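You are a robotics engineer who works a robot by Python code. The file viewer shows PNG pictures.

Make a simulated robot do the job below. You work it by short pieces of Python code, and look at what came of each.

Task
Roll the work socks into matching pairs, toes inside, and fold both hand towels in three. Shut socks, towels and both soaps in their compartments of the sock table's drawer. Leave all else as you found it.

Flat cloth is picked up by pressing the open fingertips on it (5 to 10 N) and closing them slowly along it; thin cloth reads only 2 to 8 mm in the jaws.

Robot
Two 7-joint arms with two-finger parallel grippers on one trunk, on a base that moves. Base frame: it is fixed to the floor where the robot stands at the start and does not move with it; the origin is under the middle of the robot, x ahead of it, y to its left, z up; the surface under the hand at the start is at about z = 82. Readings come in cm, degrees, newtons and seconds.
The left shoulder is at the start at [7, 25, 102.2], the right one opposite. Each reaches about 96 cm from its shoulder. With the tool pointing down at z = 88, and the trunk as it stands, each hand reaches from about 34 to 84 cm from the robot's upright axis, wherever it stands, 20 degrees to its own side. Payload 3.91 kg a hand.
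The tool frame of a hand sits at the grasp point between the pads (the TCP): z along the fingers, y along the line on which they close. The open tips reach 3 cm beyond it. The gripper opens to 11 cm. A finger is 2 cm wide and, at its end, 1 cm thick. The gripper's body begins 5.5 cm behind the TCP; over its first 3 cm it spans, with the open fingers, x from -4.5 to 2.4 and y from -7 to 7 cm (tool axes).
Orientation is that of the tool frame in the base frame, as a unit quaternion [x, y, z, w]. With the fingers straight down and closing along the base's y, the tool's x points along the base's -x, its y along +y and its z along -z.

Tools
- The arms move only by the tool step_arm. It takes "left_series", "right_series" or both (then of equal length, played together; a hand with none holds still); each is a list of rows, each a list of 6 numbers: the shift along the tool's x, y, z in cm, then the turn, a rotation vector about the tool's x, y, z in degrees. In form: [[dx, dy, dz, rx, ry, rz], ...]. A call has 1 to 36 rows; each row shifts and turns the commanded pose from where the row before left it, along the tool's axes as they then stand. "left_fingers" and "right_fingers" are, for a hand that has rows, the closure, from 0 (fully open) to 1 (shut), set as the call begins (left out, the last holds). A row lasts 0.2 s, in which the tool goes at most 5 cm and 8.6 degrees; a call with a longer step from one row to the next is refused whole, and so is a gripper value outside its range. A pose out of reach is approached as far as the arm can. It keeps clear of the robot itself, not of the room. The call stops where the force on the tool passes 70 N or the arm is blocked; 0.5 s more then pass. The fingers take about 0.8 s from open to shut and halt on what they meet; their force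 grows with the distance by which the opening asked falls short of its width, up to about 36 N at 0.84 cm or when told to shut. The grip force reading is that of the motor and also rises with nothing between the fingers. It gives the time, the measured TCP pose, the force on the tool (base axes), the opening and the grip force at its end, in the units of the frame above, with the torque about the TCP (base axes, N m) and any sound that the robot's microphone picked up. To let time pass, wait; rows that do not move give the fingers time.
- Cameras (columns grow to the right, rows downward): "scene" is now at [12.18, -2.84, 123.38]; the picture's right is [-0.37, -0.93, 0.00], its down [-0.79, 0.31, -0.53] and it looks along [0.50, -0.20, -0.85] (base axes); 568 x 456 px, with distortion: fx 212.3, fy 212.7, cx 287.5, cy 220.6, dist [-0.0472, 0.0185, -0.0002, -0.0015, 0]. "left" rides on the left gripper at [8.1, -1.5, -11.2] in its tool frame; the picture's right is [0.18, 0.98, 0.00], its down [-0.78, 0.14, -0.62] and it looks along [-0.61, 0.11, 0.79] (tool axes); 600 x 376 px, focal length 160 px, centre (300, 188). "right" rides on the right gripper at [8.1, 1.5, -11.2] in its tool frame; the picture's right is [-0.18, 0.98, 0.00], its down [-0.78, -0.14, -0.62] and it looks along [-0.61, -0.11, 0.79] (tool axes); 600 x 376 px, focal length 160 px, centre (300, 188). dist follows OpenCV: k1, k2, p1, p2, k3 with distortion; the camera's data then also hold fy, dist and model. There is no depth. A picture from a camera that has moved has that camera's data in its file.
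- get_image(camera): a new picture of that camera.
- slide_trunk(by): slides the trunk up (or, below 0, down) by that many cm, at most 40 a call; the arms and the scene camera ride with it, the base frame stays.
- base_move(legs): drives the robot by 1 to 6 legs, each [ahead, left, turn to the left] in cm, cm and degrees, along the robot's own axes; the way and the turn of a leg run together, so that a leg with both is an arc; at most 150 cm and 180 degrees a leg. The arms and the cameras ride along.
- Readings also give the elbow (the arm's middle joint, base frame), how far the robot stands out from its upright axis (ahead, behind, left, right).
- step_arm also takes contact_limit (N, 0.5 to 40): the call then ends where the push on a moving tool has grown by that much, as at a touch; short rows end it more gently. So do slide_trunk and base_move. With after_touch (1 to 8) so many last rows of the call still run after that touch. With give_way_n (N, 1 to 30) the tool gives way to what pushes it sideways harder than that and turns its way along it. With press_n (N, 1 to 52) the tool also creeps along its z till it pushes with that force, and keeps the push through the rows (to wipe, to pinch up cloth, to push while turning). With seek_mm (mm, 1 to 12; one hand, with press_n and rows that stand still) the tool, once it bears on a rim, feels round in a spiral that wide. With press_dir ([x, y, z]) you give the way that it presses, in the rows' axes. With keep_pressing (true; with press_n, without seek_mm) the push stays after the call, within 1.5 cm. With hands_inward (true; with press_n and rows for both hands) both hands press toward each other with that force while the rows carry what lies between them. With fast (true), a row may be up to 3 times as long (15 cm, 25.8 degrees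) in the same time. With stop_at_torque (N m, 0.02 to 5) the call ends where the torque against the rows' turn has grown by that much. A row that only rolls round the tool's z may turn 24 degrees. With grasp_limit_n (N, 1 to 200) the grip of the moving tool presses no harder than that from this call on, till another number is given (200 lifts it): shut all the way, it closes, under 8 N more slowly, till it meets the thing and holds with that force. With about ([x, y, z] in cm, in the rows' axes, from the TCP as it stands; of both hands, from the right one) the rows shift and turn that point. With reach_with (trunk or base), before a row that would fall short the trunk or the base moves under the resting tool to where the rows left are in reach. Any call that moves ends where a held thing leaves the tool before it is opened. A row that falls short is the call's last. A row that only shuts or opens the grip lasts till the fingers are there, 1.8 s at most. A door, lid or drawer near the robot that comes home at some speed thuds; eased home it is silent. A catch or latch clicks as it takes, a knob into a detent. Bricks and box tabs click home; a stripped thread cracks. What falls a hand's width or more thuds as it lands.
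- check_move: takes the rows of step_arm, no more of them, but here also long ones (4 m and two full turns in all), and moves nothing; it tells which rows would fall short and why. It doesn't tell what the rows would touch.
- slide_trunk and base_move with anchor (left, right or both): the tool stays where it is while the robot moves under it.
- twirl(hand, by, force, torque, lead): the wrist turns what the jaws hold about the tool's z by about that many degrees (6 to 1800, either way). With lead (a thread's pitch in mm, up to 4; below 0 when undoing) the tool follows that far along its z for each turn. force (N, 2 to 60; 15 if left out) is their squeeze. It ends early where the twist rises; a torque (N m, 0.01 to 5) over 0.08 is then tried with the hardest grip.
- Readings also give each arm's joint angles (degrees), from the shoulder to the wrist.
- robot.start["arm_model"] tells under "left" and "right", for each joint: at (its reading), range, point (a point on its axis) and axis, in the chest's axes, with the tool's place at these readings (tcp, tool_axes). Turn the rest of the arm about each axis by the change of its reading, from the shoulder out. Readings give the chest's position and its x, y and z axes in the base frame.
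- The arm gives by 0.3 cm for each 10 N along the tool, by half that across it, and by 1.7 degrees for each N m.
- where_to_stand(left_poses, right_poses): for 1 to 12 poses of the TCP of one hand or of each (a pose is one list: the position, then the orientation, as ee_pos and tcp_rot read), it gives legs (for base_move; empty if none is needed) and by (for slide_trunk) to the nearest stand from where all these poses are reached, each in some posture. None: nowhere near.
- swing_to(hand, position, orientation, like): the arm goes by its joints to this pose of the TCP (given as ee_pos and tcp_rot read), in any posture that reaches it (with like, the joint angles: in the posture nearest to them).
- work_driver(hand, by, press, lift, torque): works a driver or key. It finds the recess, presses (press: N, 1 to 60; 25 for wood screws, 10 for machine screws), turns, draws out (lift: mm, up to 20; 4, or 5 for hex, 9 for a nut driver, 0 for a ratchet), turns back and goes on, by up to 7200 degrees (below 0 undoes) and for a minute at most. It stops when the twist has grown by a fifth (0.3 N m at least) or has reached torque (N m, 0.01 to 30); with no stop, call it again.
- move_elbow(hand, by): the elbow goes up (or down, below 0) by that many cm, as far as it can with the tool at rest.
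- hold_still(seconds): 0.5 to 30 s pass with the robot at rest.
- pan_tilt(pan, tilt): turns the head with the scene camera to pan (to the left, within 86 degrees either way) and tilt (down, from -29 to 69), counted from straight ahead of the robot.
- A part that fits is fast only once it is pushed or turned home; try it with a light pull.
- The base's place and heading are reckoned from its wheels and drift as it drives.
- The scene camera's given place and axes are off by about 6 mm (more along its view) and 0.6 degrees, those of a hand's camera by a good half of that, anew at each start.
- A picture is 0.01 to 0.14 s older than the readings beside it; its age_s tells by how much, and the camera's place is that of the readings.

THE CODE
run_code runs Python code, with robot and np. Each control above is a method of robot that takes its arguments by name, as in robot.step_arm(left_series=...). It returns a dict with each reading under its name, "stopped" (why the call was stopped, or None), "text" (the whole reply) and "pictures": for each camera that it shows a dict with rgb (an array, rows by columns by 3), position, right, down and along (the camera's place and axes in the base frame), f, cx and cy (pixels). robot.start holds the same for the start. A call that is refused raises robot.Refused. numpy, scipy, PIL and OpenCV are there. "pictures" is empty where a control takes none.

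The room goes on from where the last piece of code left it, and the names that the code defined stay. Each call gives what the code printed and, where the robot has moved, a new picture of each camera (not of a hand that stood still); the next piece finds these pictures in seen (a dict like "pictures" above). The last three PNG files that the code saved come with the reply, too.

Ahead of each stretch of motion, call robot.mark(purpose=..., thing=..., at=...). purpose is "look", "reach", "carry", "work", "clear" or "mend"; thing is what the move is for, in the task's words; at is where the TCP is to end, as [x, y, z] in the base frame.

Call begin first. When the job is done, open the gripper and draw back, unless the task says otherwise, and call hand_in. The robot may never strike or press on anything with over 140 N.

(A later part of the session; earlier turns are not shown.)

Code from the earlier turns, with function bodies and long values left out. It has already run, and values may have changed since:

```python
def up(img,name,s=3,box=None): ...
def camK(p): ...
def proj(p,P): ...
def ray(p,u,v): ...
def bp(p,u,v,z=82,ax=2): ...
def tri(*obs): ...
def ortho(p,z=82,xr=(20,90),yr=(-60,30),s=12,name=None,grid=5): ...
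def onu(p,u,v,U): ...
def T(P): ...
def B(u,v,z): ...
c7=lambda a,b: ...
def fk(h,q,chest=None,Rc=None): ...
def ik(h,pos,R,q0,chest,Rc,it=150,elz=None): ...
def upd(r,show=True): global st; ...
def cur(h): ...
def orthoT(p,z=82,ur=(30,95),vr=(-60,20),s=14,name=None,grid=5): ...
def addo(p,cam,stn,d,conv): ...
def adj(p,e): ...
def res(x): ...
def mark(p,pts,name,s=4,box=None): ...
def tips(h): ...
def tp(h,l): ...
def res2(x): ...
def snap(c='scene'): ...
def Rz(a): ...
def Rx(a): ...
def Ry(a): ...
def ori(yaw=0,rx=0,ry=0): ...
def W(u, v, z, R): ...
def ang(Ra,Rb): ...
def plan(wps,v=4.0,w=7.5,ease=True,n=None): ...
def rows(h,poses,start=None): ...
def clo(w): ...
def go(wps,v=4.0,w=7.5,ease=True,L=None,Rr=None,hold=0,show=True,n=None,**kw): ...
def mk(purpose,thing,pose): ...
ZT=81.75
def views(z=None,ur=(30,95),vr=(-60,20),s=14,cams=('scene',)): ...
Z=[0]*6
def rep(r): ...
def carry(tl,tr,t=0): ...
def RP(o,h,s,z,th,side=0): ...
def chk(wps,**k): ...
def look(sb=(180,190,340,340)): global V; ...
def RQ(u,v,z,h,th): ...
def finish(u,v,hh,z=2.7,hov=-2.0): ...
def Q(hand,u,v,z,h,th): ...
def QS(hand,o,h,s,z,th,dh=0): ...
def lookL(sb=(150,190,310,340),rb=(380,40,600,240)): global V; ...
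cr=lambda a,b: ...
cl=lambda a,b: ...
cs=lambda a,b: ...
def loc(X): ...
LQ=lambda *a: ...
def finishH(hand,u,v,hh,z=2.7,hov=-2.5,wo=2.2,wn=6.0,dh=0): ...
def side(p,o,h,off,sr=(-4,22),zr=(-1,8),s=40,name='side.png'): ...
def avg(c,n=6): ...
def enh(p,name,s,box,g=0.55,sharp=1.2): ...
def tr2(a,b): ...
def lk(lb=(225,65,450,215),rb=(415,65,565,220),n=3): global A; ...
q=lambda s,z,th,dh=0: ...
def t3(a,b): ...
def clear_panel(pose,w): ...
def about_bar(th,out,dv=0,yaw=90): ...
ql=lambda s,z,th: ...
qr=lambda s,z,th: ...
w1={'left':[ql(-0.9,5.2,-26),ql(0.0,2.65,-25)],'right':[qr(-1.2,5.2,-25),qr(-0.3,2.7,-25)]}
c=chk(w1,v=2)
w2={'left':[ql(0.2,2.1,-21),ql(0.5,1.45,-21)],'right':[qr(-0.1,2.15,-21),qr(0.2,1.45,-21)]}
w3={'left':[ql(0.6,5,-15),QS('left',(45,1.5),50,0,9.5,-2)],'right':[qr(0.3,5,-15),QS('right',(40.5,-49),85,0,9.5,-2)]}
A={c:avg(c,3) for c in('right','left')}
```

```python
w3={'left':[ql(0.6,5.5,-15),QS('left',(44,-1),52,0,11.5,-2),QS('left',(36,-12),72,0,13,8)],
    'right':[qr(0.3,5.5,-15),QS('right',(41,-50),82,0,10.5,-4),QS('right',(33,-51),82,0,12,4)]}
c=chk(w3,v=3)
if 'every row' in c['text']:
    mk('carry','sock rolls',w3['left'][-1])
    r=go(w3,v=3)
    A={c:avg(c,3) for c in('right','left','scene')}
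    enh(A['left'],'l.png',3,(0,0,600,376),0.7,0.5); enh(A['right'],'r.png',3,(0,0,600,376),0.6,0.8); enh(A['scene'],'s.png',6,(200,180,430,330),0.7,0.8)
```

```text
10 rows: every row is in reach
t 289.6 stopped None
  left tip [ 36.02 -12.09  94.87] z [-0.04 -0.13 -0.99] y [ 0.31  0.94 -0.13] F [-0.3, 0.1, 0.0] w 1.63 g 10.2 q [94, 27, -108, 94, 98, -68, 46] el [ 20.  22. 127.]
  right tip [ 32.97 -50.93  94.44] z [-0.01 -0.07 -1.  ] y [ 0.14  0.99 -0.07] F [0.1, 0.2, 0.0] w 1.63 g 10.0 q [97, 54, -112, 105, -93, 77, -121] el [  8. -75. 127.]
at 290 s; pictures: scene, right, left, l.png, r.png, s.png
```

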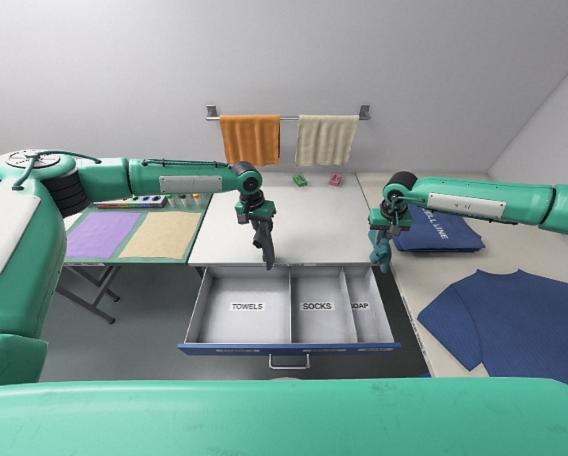

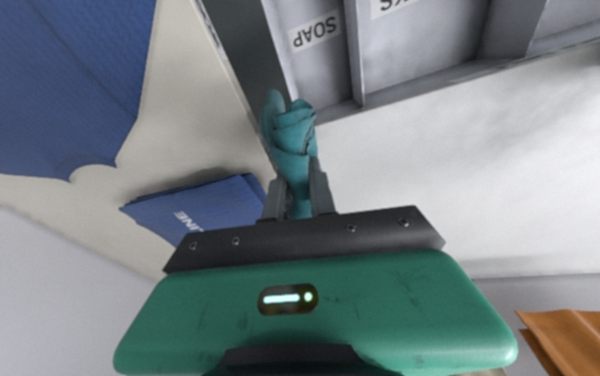

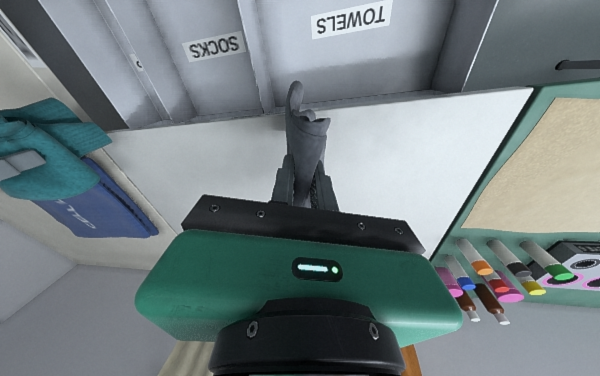

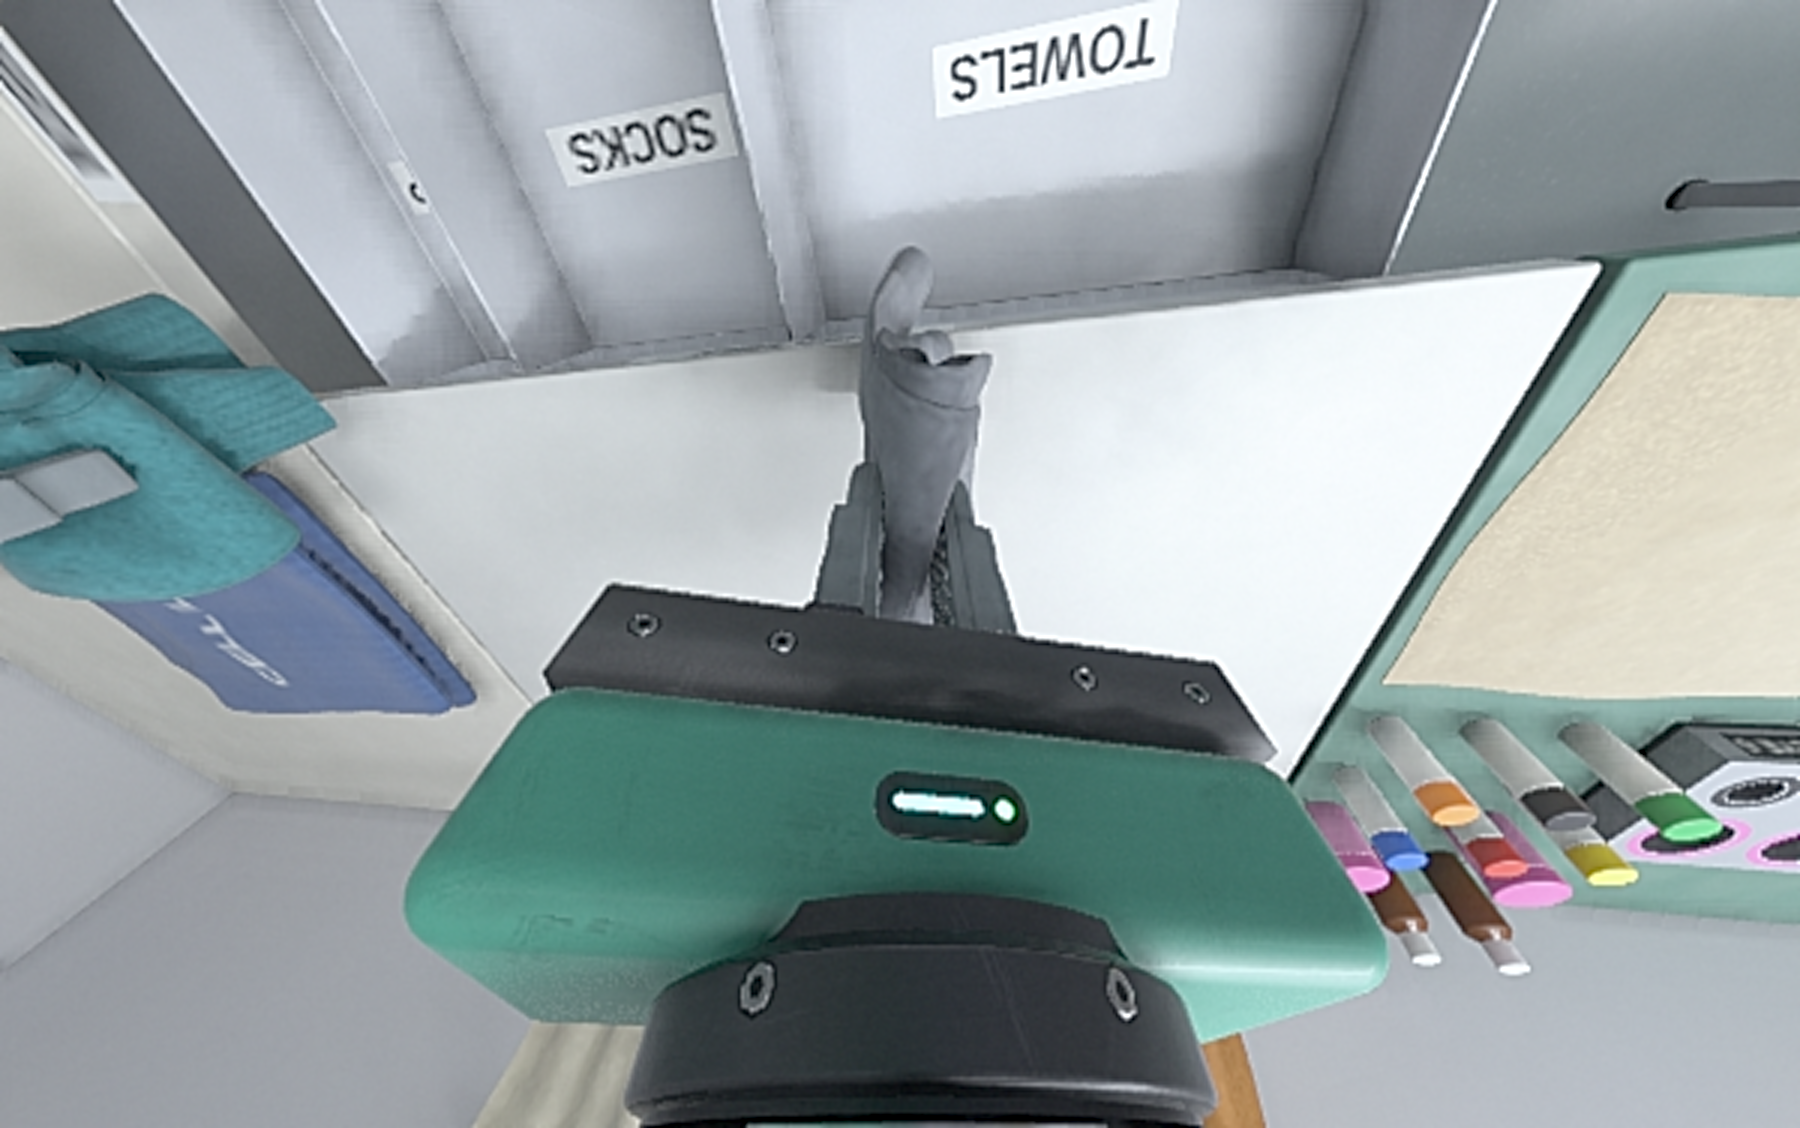

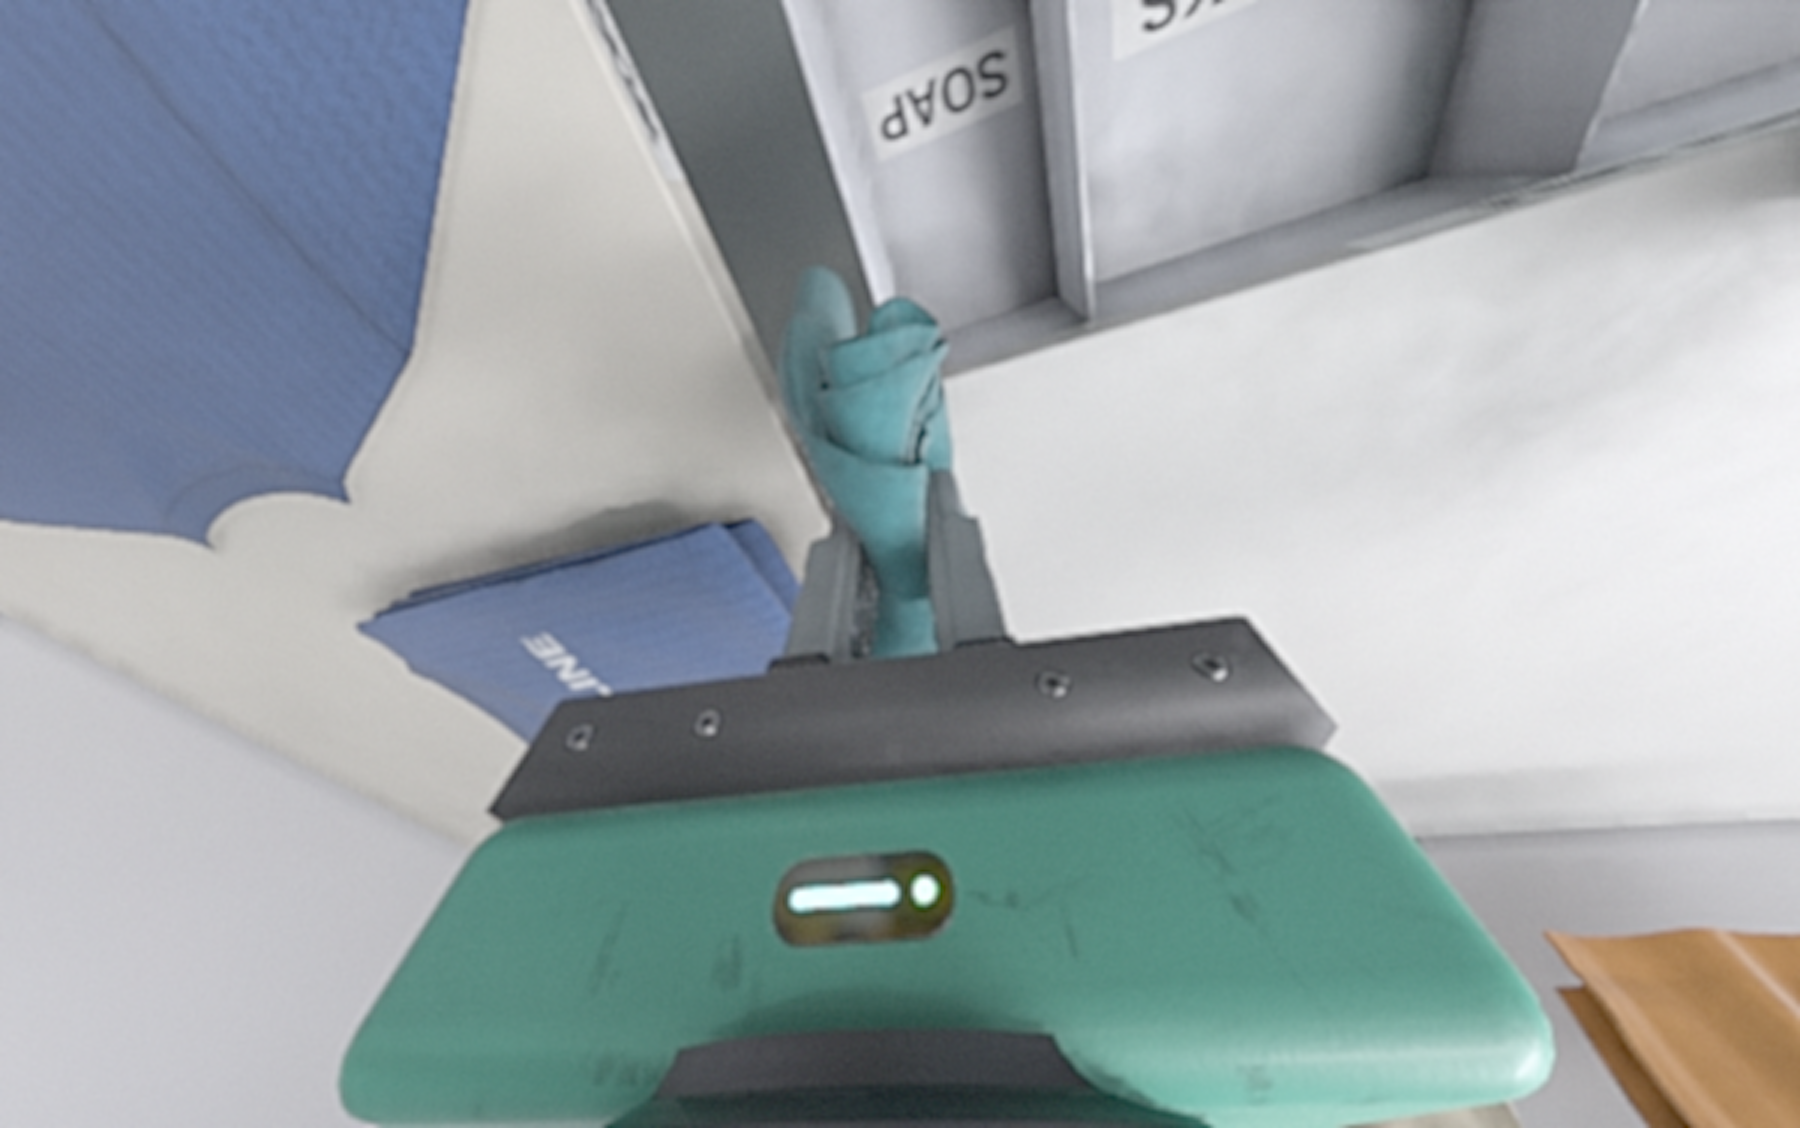

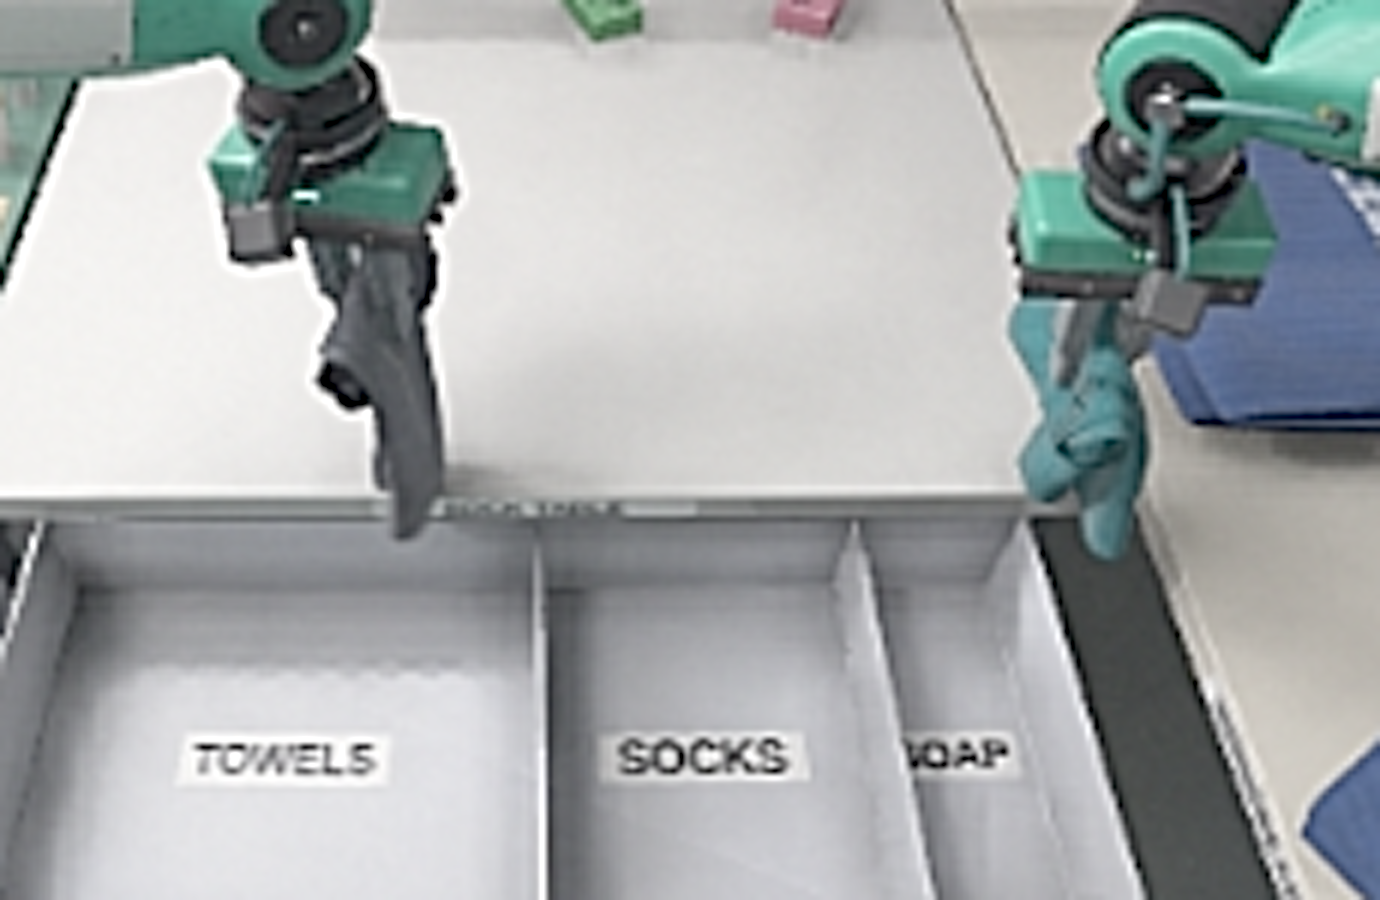

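```python
ZF=69.3
def QD(hand,u,v,z,hd,th): return Q(hand,u,v,z+ZF-ZT,hd,th)   # z above the drawer floor
Ls=[QD('left',28.5,-22,24,86,12),QD('left',26.8,-26.5,16,90,14),QD('left',26.8,-28.2,11.8,90,16),QD('left',26.8,-32.5,8.0,90,18),QD('left',26.8,-35.8,4.4,90,22)]
Rs=[Q('right',u,-53,12,85,4) for u in(26,21,18,16.5,15.5)]
c=chk({'left':Ls,'right':Rs},v=2.6)
if 'every row' in c['text']:
    mk('carry','grey socks',Ls[-1])
    r=go({'left':Ls,'right':Rs},v=2.6)
    A={c:avg(c,3) for c in('right','left','scene')}
    enh(A['left'],'l.png',4,(150,10,480,230),0.7,0.5); enh(A['right'],'r.png',3,(200,20,600,300),0.6,0.8); enh(A['scene'],'s.png',8,(260,230,410,350),0.7,0.8)
```

```text
16 rows: every row is in reach
t 295.0 stopped None
  left tip [ 26.91 -35.93  74.01] z [ 0.   -0.38 -0.93] y [ 0.    0.93 -0.38] F [-0.4, 0.0, 0.4] w 1.63 g 9.7 q [71, 1, -114, 78, 78, -41, 82] el [ 21.   5. 112.]
  right tip [ 15.47 -53.1   94.42] z [-0.   -0.07 -1.  ] y [ 0.08  0.99 -0.07] F [0.0, 0.0, 0.0] w 1.63 g 10.0 q [98, 74, -116, 134, -103, 79, -113] el [ -4. -82. 126.]
at 296 s; pictures: scene, right, left, l.png, r.png, s.png
```

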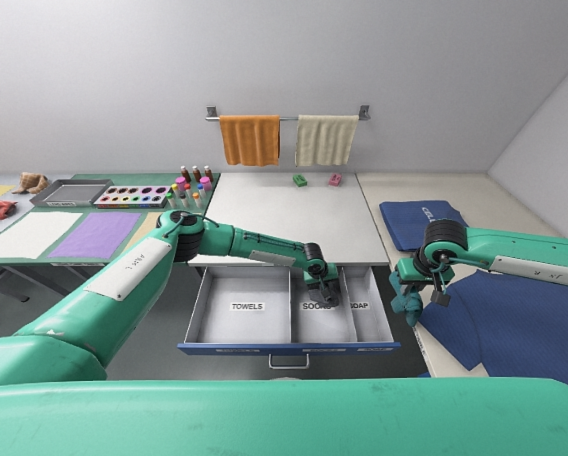

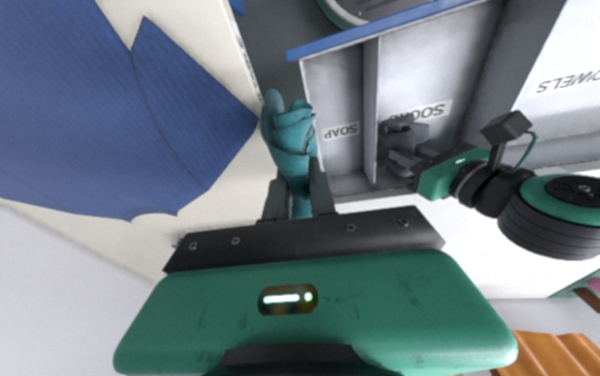

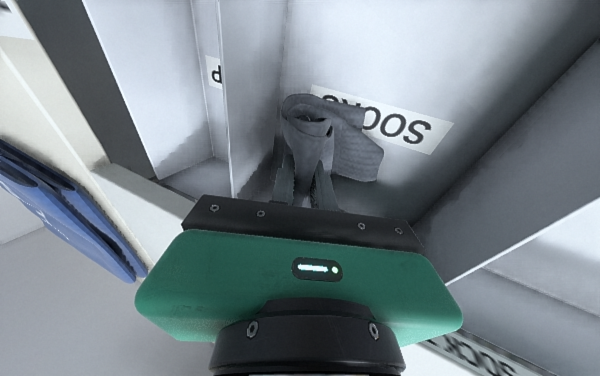

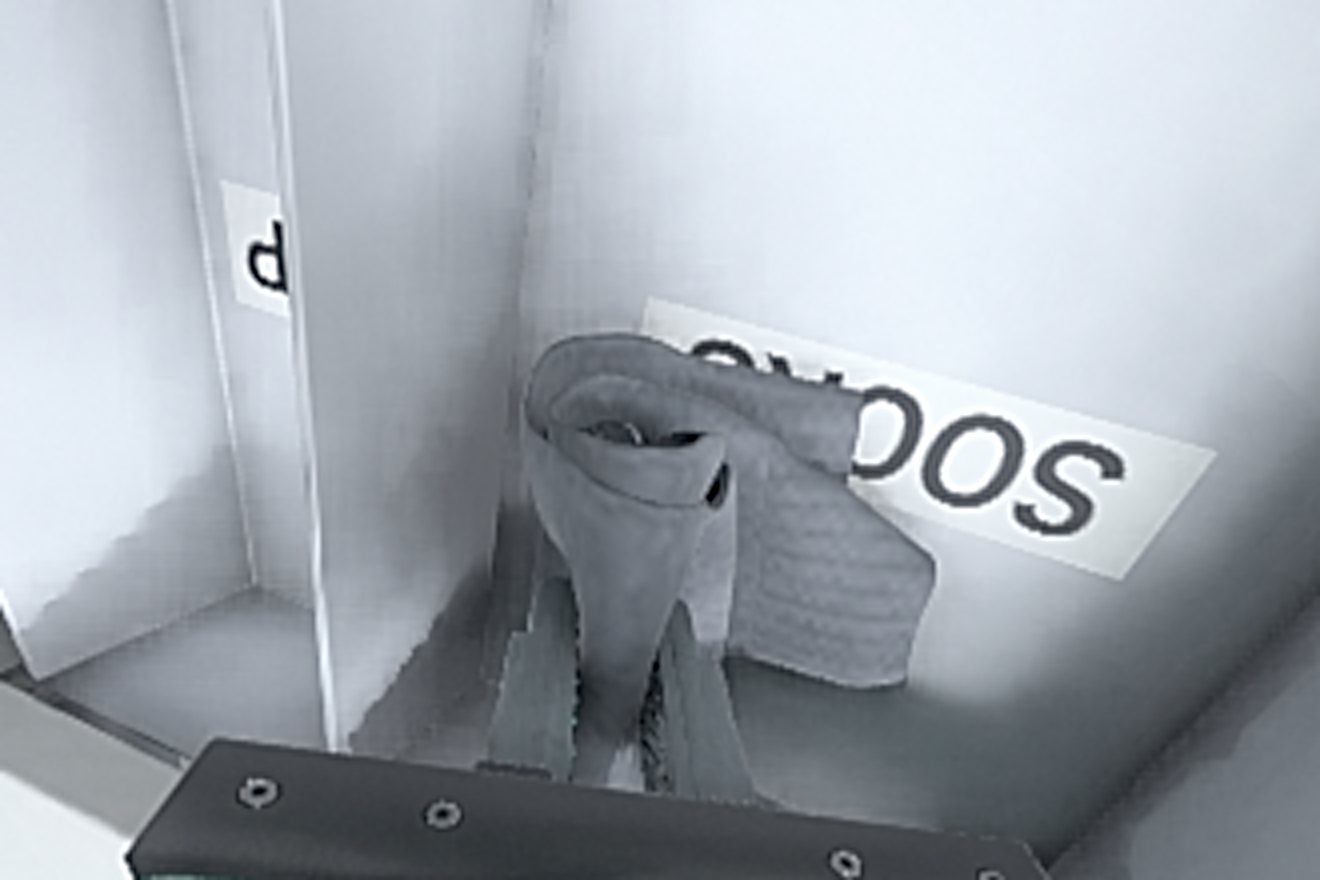

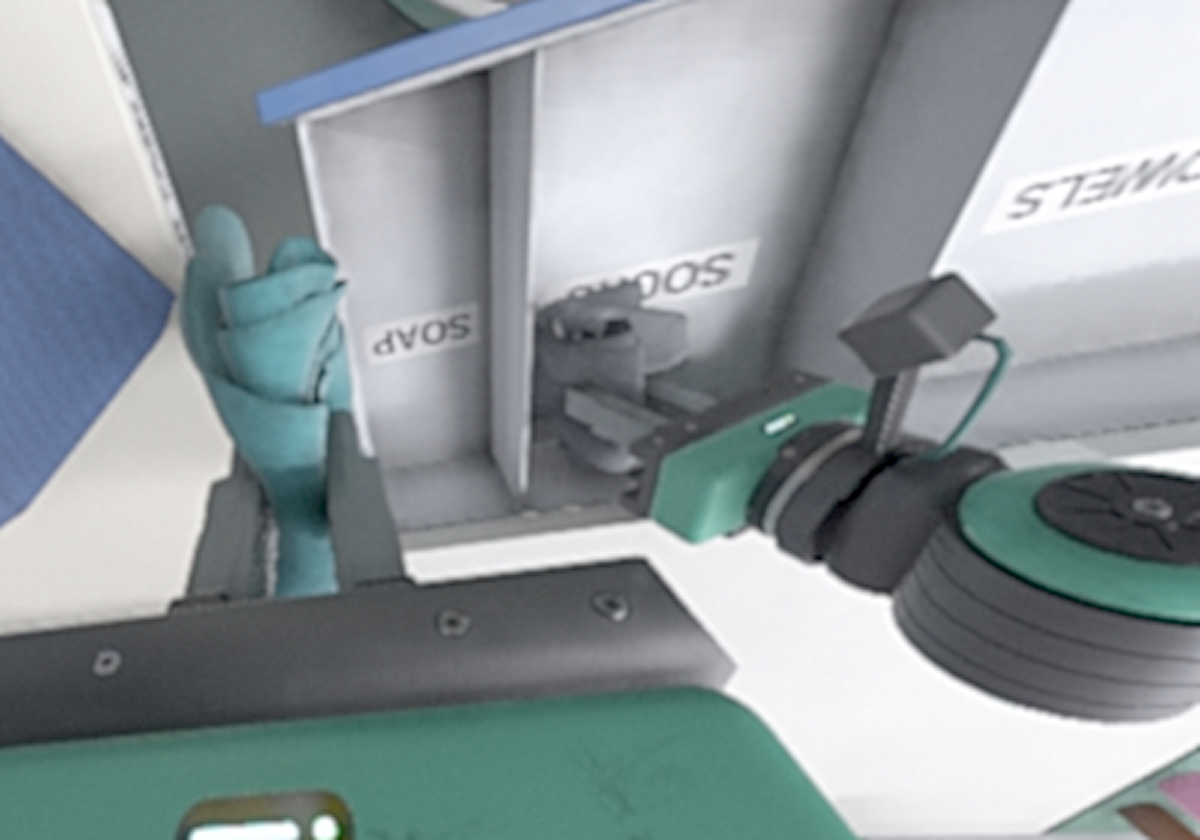

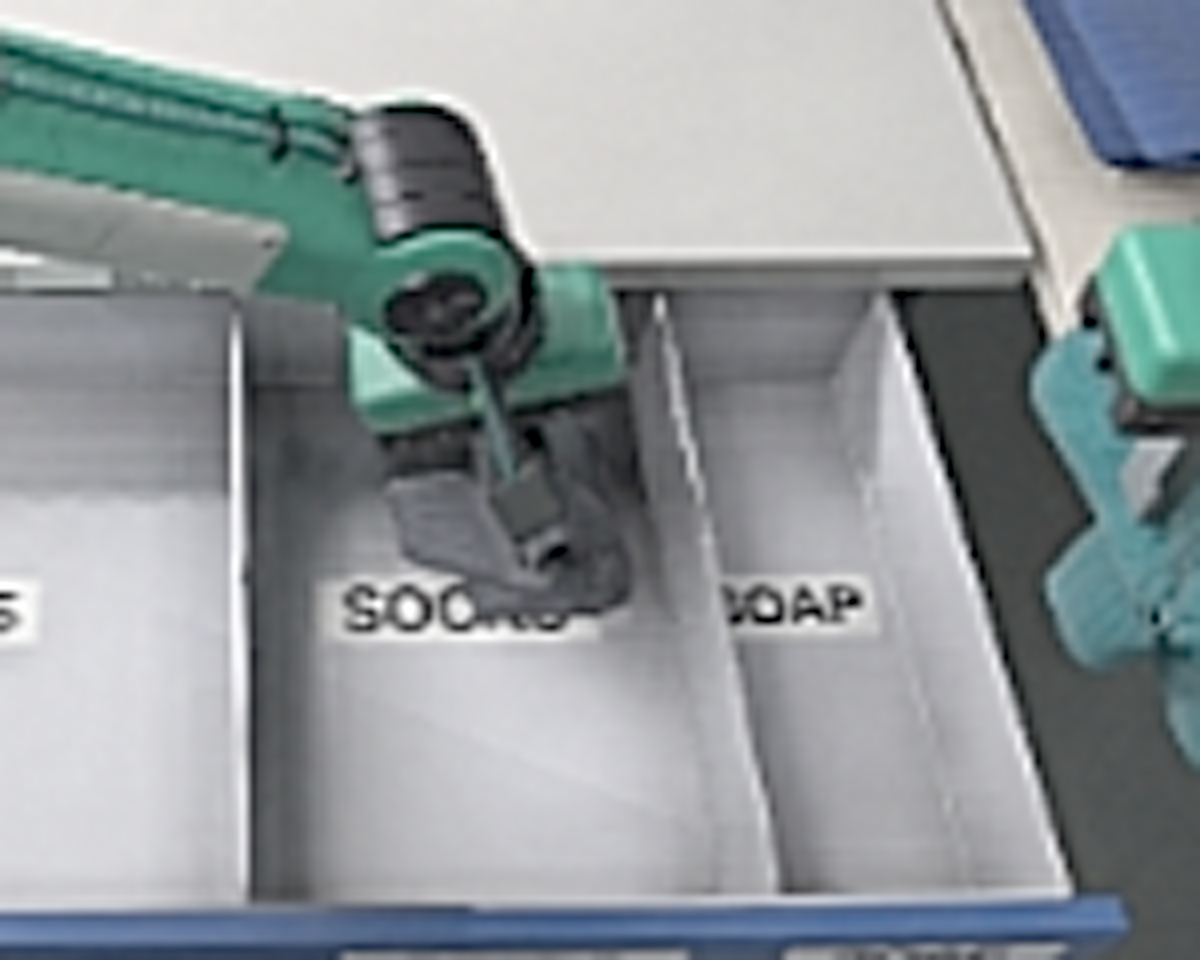

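```python
e=QD('left',27.0,-33.2,2.9,90,27); mk('carry','grey socks',e)
r=go({'left':[QD('left',27.0,-35.0,3.5,90,25),e]},v=0.8,contact_limit=8)
if not r['stopped']:
    mk('clear','grey socks',QD('left',26,-25,16,88,15))
    go({'left':[QD('left',27.0,-32.9,3.4,90,27)]},n=2,hold=3,L=4.2,show=False,grasp_limit_n=200)
    r=go({'left':[QD('left',27.0,-31.2,5.6,90,26),QD('left',27,-29,9.5,90,22),QD('left',27,-22,17,88,14),QD('left',29,-10,24,84,4)]},v=2.6)
A={c:avg(c,3) for c in('right','left','scene')}
enh(A['left'],'l.png',6,(130,20,330,170),0.7,0.5); enh(A['right'],'r.png',7,(340,70,500,220),0.6,0.8); enh(A['scene'],'s.png',10,(275,255,385,345),0.7,0.8)
```

```text
t 297.5 stopped None
  left tip [ 26.95 -33.19  72.48] z [-0.   -0.45 -0.89] y [-0.01  0.89 -0.45] F [-0.4, -0.5, 1.9] w 1.63 g 9.5 q [69, 7, -113, 80, 77, -36, 79] el [ 20.   9. 110.]
  right tip [ 15.47 -53.08  94.42] z [-0.   -0.07 -1.  ] y [ 0.08  0.99 -0.07] F [-0.1, 0.9, 0.1] w 1.63 g 9.8 q [98, 74, -116, 134, -103, 79, -113] el [ -4. -82. 126.]
t 302.3 stopped None
  left tip [29.   -9.91 93.46] z [-0.01 -0.08 -1.  ] y [ 0.11  0.99 -0.08] F [-0.4, -0.2, -0.1] w 4.24 g 0.1 q [98, 31, -114, 108, 92, -64, 69] el [ 19.  25. 129.]
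  right tip [ 15.49 -53.1   94.42] z [-0.   -0.07 -1.  ] y [ 0.08  0.99 -0.07] F [0.4, -0.1, -0.1] w 1.63 g 9.1 q [99, 74, -117, 134, -103, 79, -114] el [ -4. -82. 126.]
at 302 s; pictures: scene, left, l.png, r.png, s.png
```

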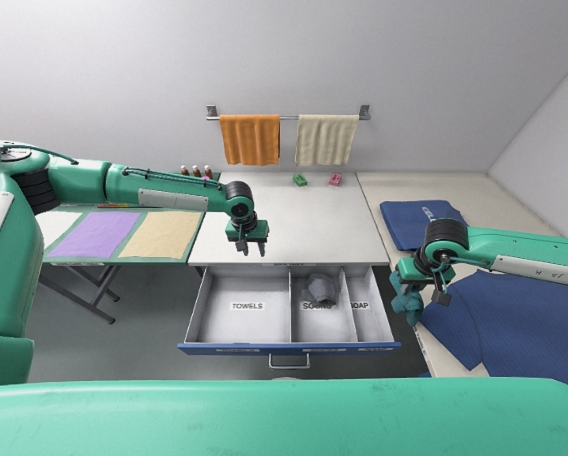

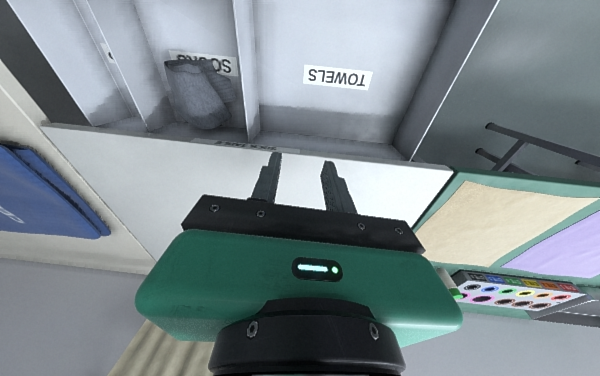

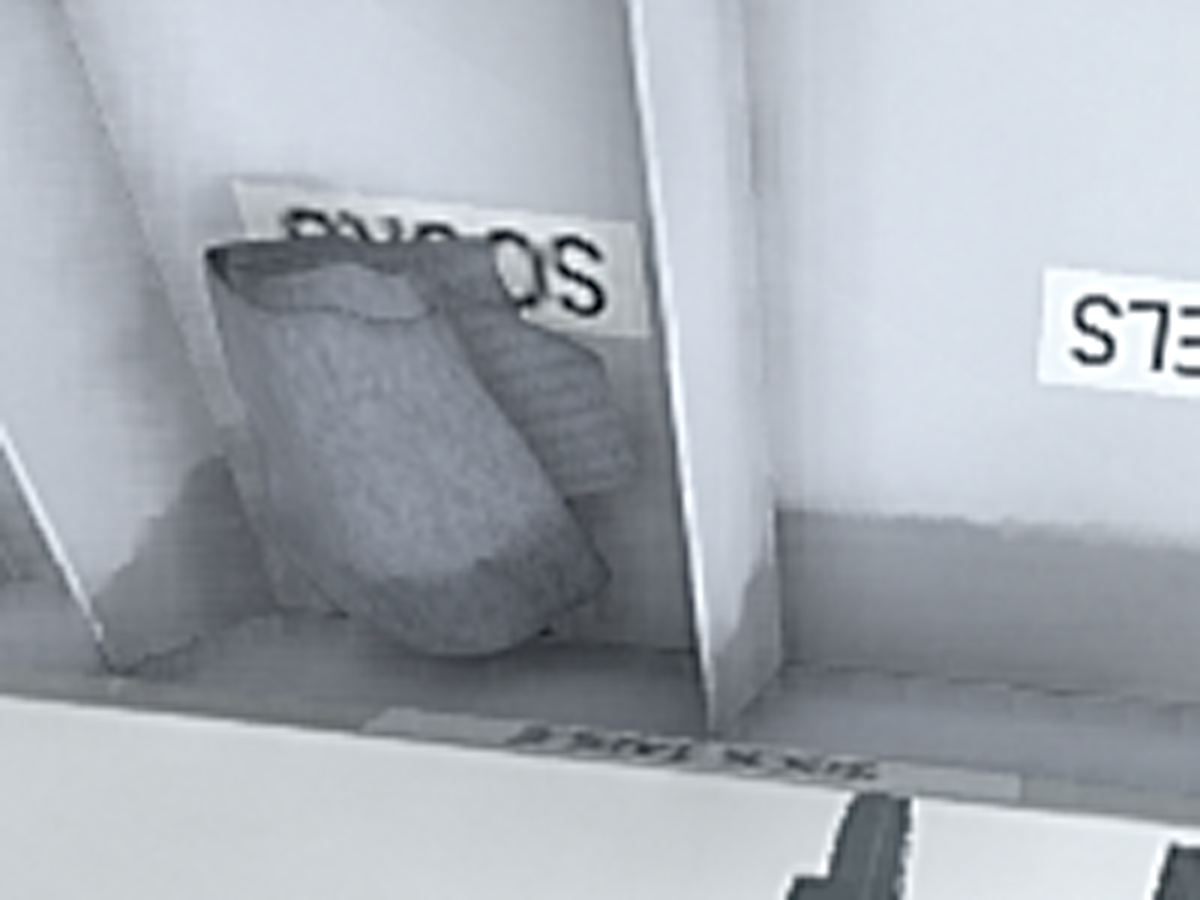

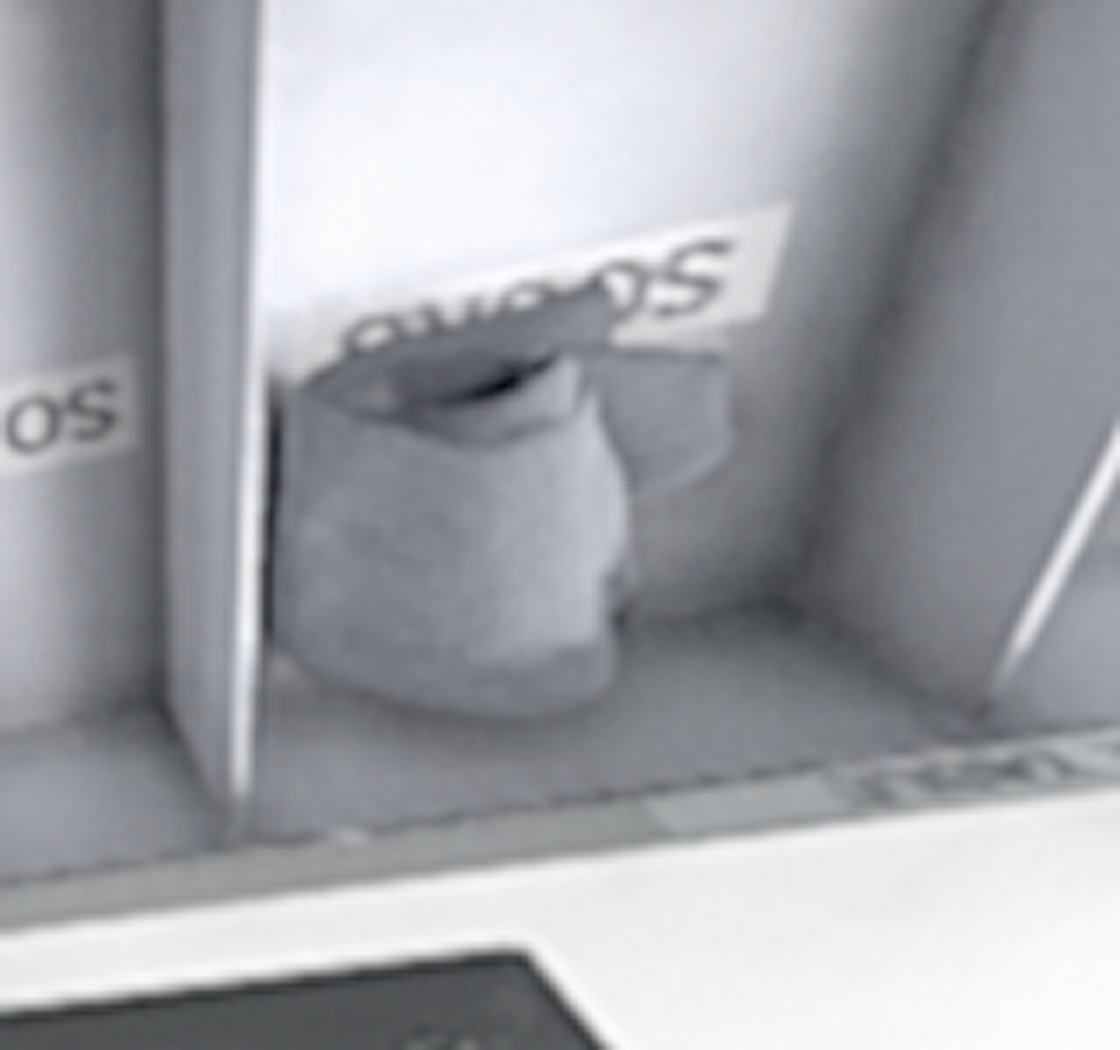

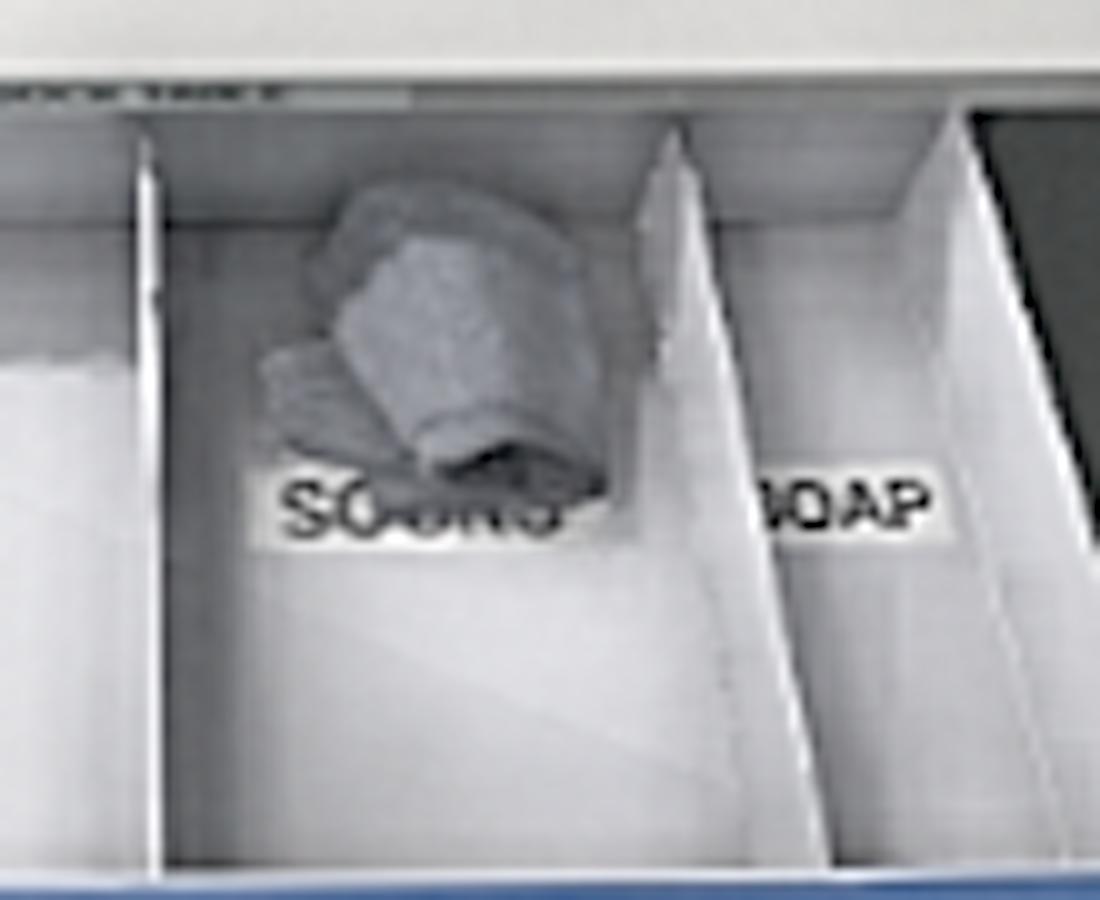

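```python
Rs=[QD('right',15,-42,24,86,8),QD('right',14.9,-30,20.5,86,12),QD('right',14.8,-27.2,14,86,14),QD('right',14.8,-28.2,10.3,86,16),QD('right',14.8,-32.2,7.2,86,18),QD('right',14.8,-35.6,4.4,86,22)]
Ls=[Q('left',29+k*0.8,-10+k*3.2,11.5+k*0.6,84+k*1,4-k*0.66) for k in(2,3.5,4.5,5.2,5.7,6)]
c=chk({'left':Ls,'right':Rs+[QD('right',14.8,-33,2.9,86,28)]} if False else {'right':Rs+[QD('right',14.8,-33,2.9,86,28)]},v=2.6)
if 'every row' in c['text']:
    mk('carry','teal socks',Rs[-1])
    r=go({'left':Ls,'right':Rs},v=2.8)
    A={c:avg(c,3) for c in('right','left','scene')}
    enh(A['right'],'r.png',4,(150,10,480,230),0.6,0.8); enh(A['scene'],'s.png',8,(260,250,410,370),0.7,0.8)
```

```text
21 rows: every row is in reach
t 307.1 stopped None
  left tip [33.77  9.08 97.16] z [ 0.   -0.01 -1.  ] y [-0.    1.   -0.01] F [-0.6, 0.1, 0.0] w 4.24 g 0.0 q [104, 51, -117, 105, 94, -72, 52] el [ 10.  36. 130.]
  right tip [ 14.77 -35.67  74.46] z [-0.03 -0.38 -0.93] y [ 0.07  0.92 -0.38] F [0.1, 0.1, 0.0] w 1.61 g 9.3 q [76, 23, -125, 111, -115, 81, -77] el [ 19. -59. 115.]
at 308 s; pictures: scene, right, left, r.png, s.png
```

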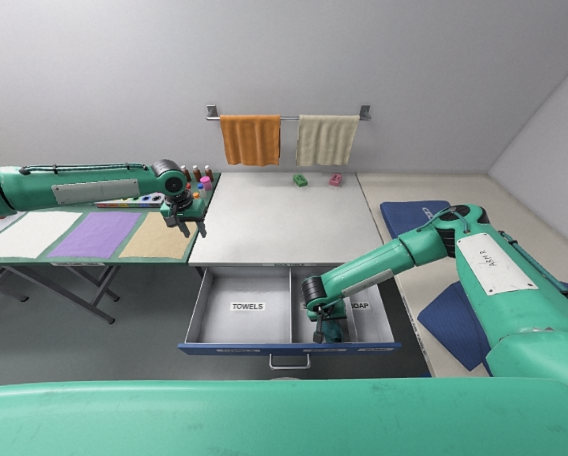

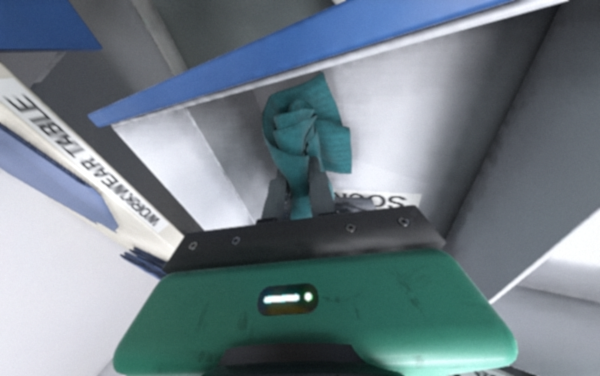

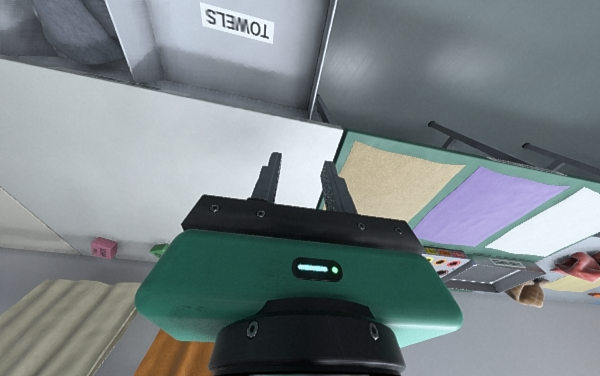

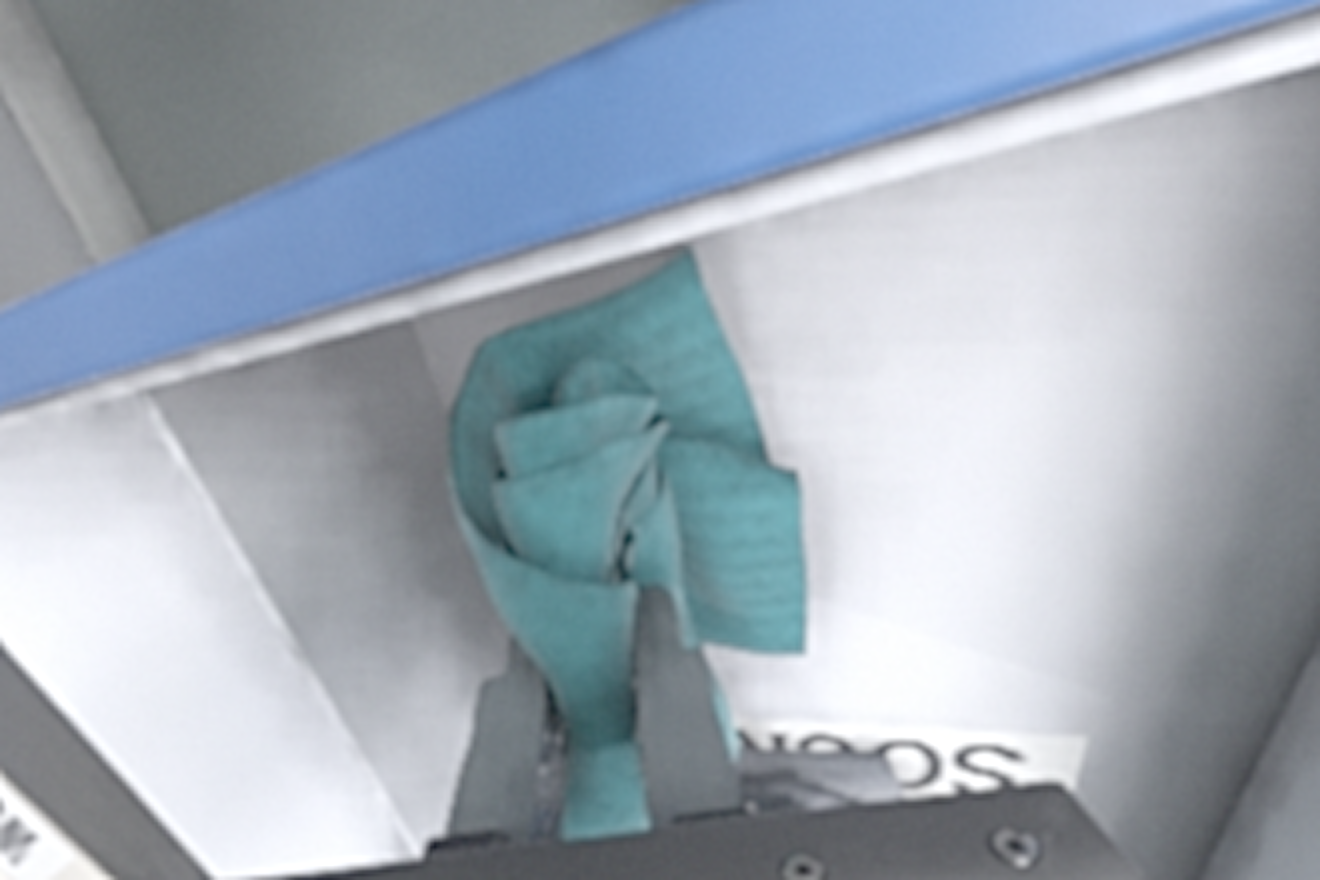

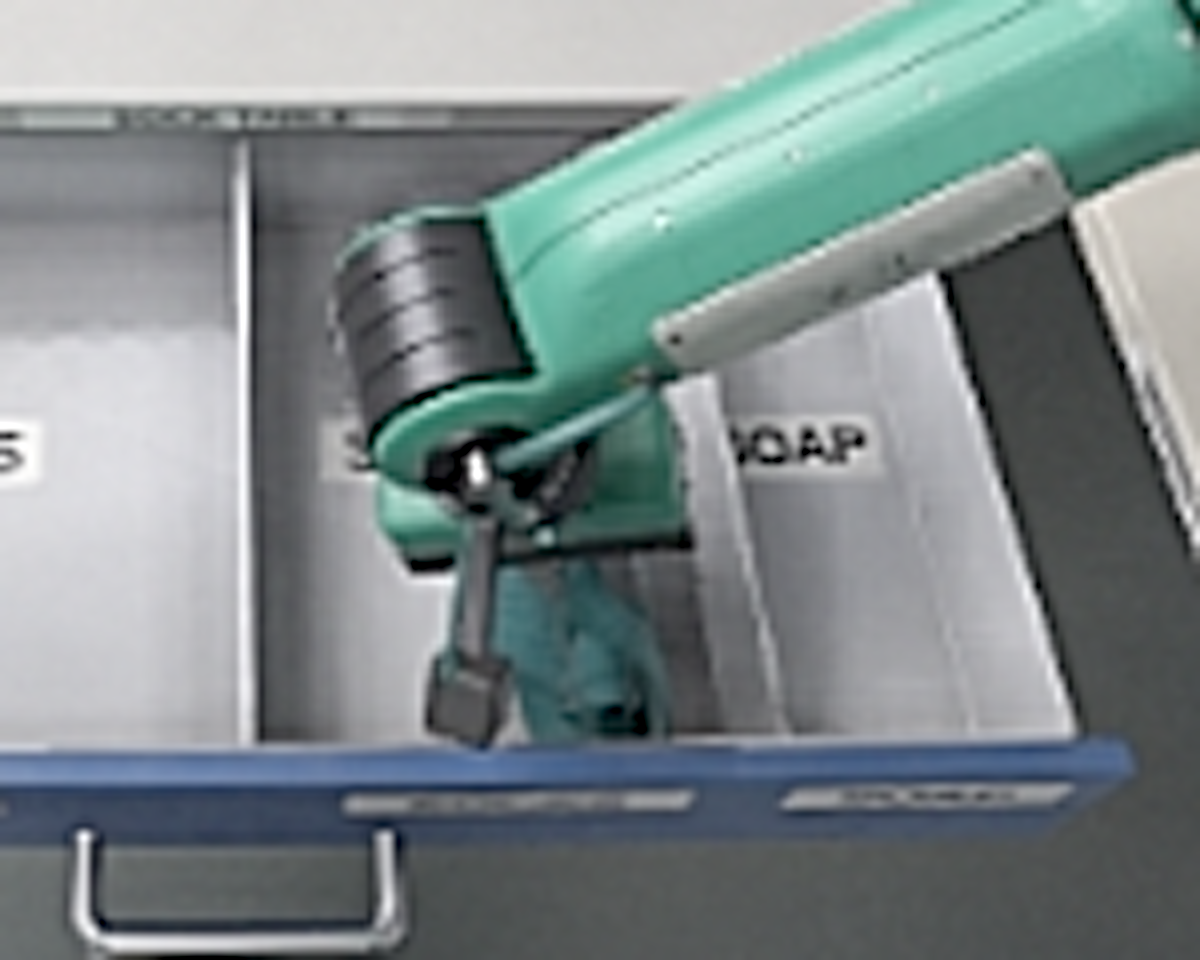

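```python
e=QD('right',15.3,-33.2,2.9,86,27); mk('carry','teal socks',e)
r=go({'right':[QD('right',15.1,-34.9,3.5,86,25),e]},v=0.8,contact_limit=8)
if not r['stopped']:
    Rs=[QD('right',15.4,-31.2,5.6,86,26),QD('right',15.6,-29.4,9.5,86,21),QD('right',19,-30,17,88,10),Q('right',32,-38,14,95,0)]
    mk('clear','teal socks',Rs[-1])
    go({'right':[QD('right',15.3,-32.9,3.4,86,27)]},n=2,hold=3,Rr=4.2,show=False,grasp_limit_n=200)
    r=go({'right':Rs},v=2.8)
A={c:avg(c,5) for c in('right','left','scene')}
enh(A['right'],'r.png',5,(230,0,480,150),0.6,0.8); enh(A['scene'],'s.png',10,(275,255,385,355),0.7,0.8); enh(A['scene'],'s2.png',6,(195,95,385,200),0.7,0.8)
```

```text
t 309.6 stopped None
  left tip [33.77  9.12 97.15] z [ 0.   -0.01 -1.  ] y [-0.    1.   -0.01] F [-0.6, 0.0, -0.1] w 4.24 g 0.0 q [104, 51, -117, 105, 94, -72, 52] el [ 10.  36. 130.]
  right tip [ 15.27 -33.18  72.94] z [-0.03 -0.46 -0.89] y [ 0.06  0.89 -0.46] F [-0.3, -0.4, 1.4] w 1.63 g 9.4 q [74, 16, -125, 105, -113, 85, -76] el [ 20. -54. 113.]
t 313.9 stopped None
  left tip [33.77  9.04 97.17] z [ 0.   -0.01 -1.  ] y [-0.    1.   -0.01] F [-0.4, 0.2, -0.2] w 4.24 g 0.1 q [104, 50, -117, 105, 94, -72, 52] el [ 10.  36. 131.]
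  right tip [ 32.05 -38.08  96.52] z [-0. -0. -1.] y [-0.08  1.   -0.  ] F [-0.3, -0.2, 0.7] w 4.24 g 0.1 q [95, 42, -106, 107, -90, 77, -121] el [ 14. -70. 127.]
at 314 s; pictures: scene, right, r.png, s.png, s2.png
```

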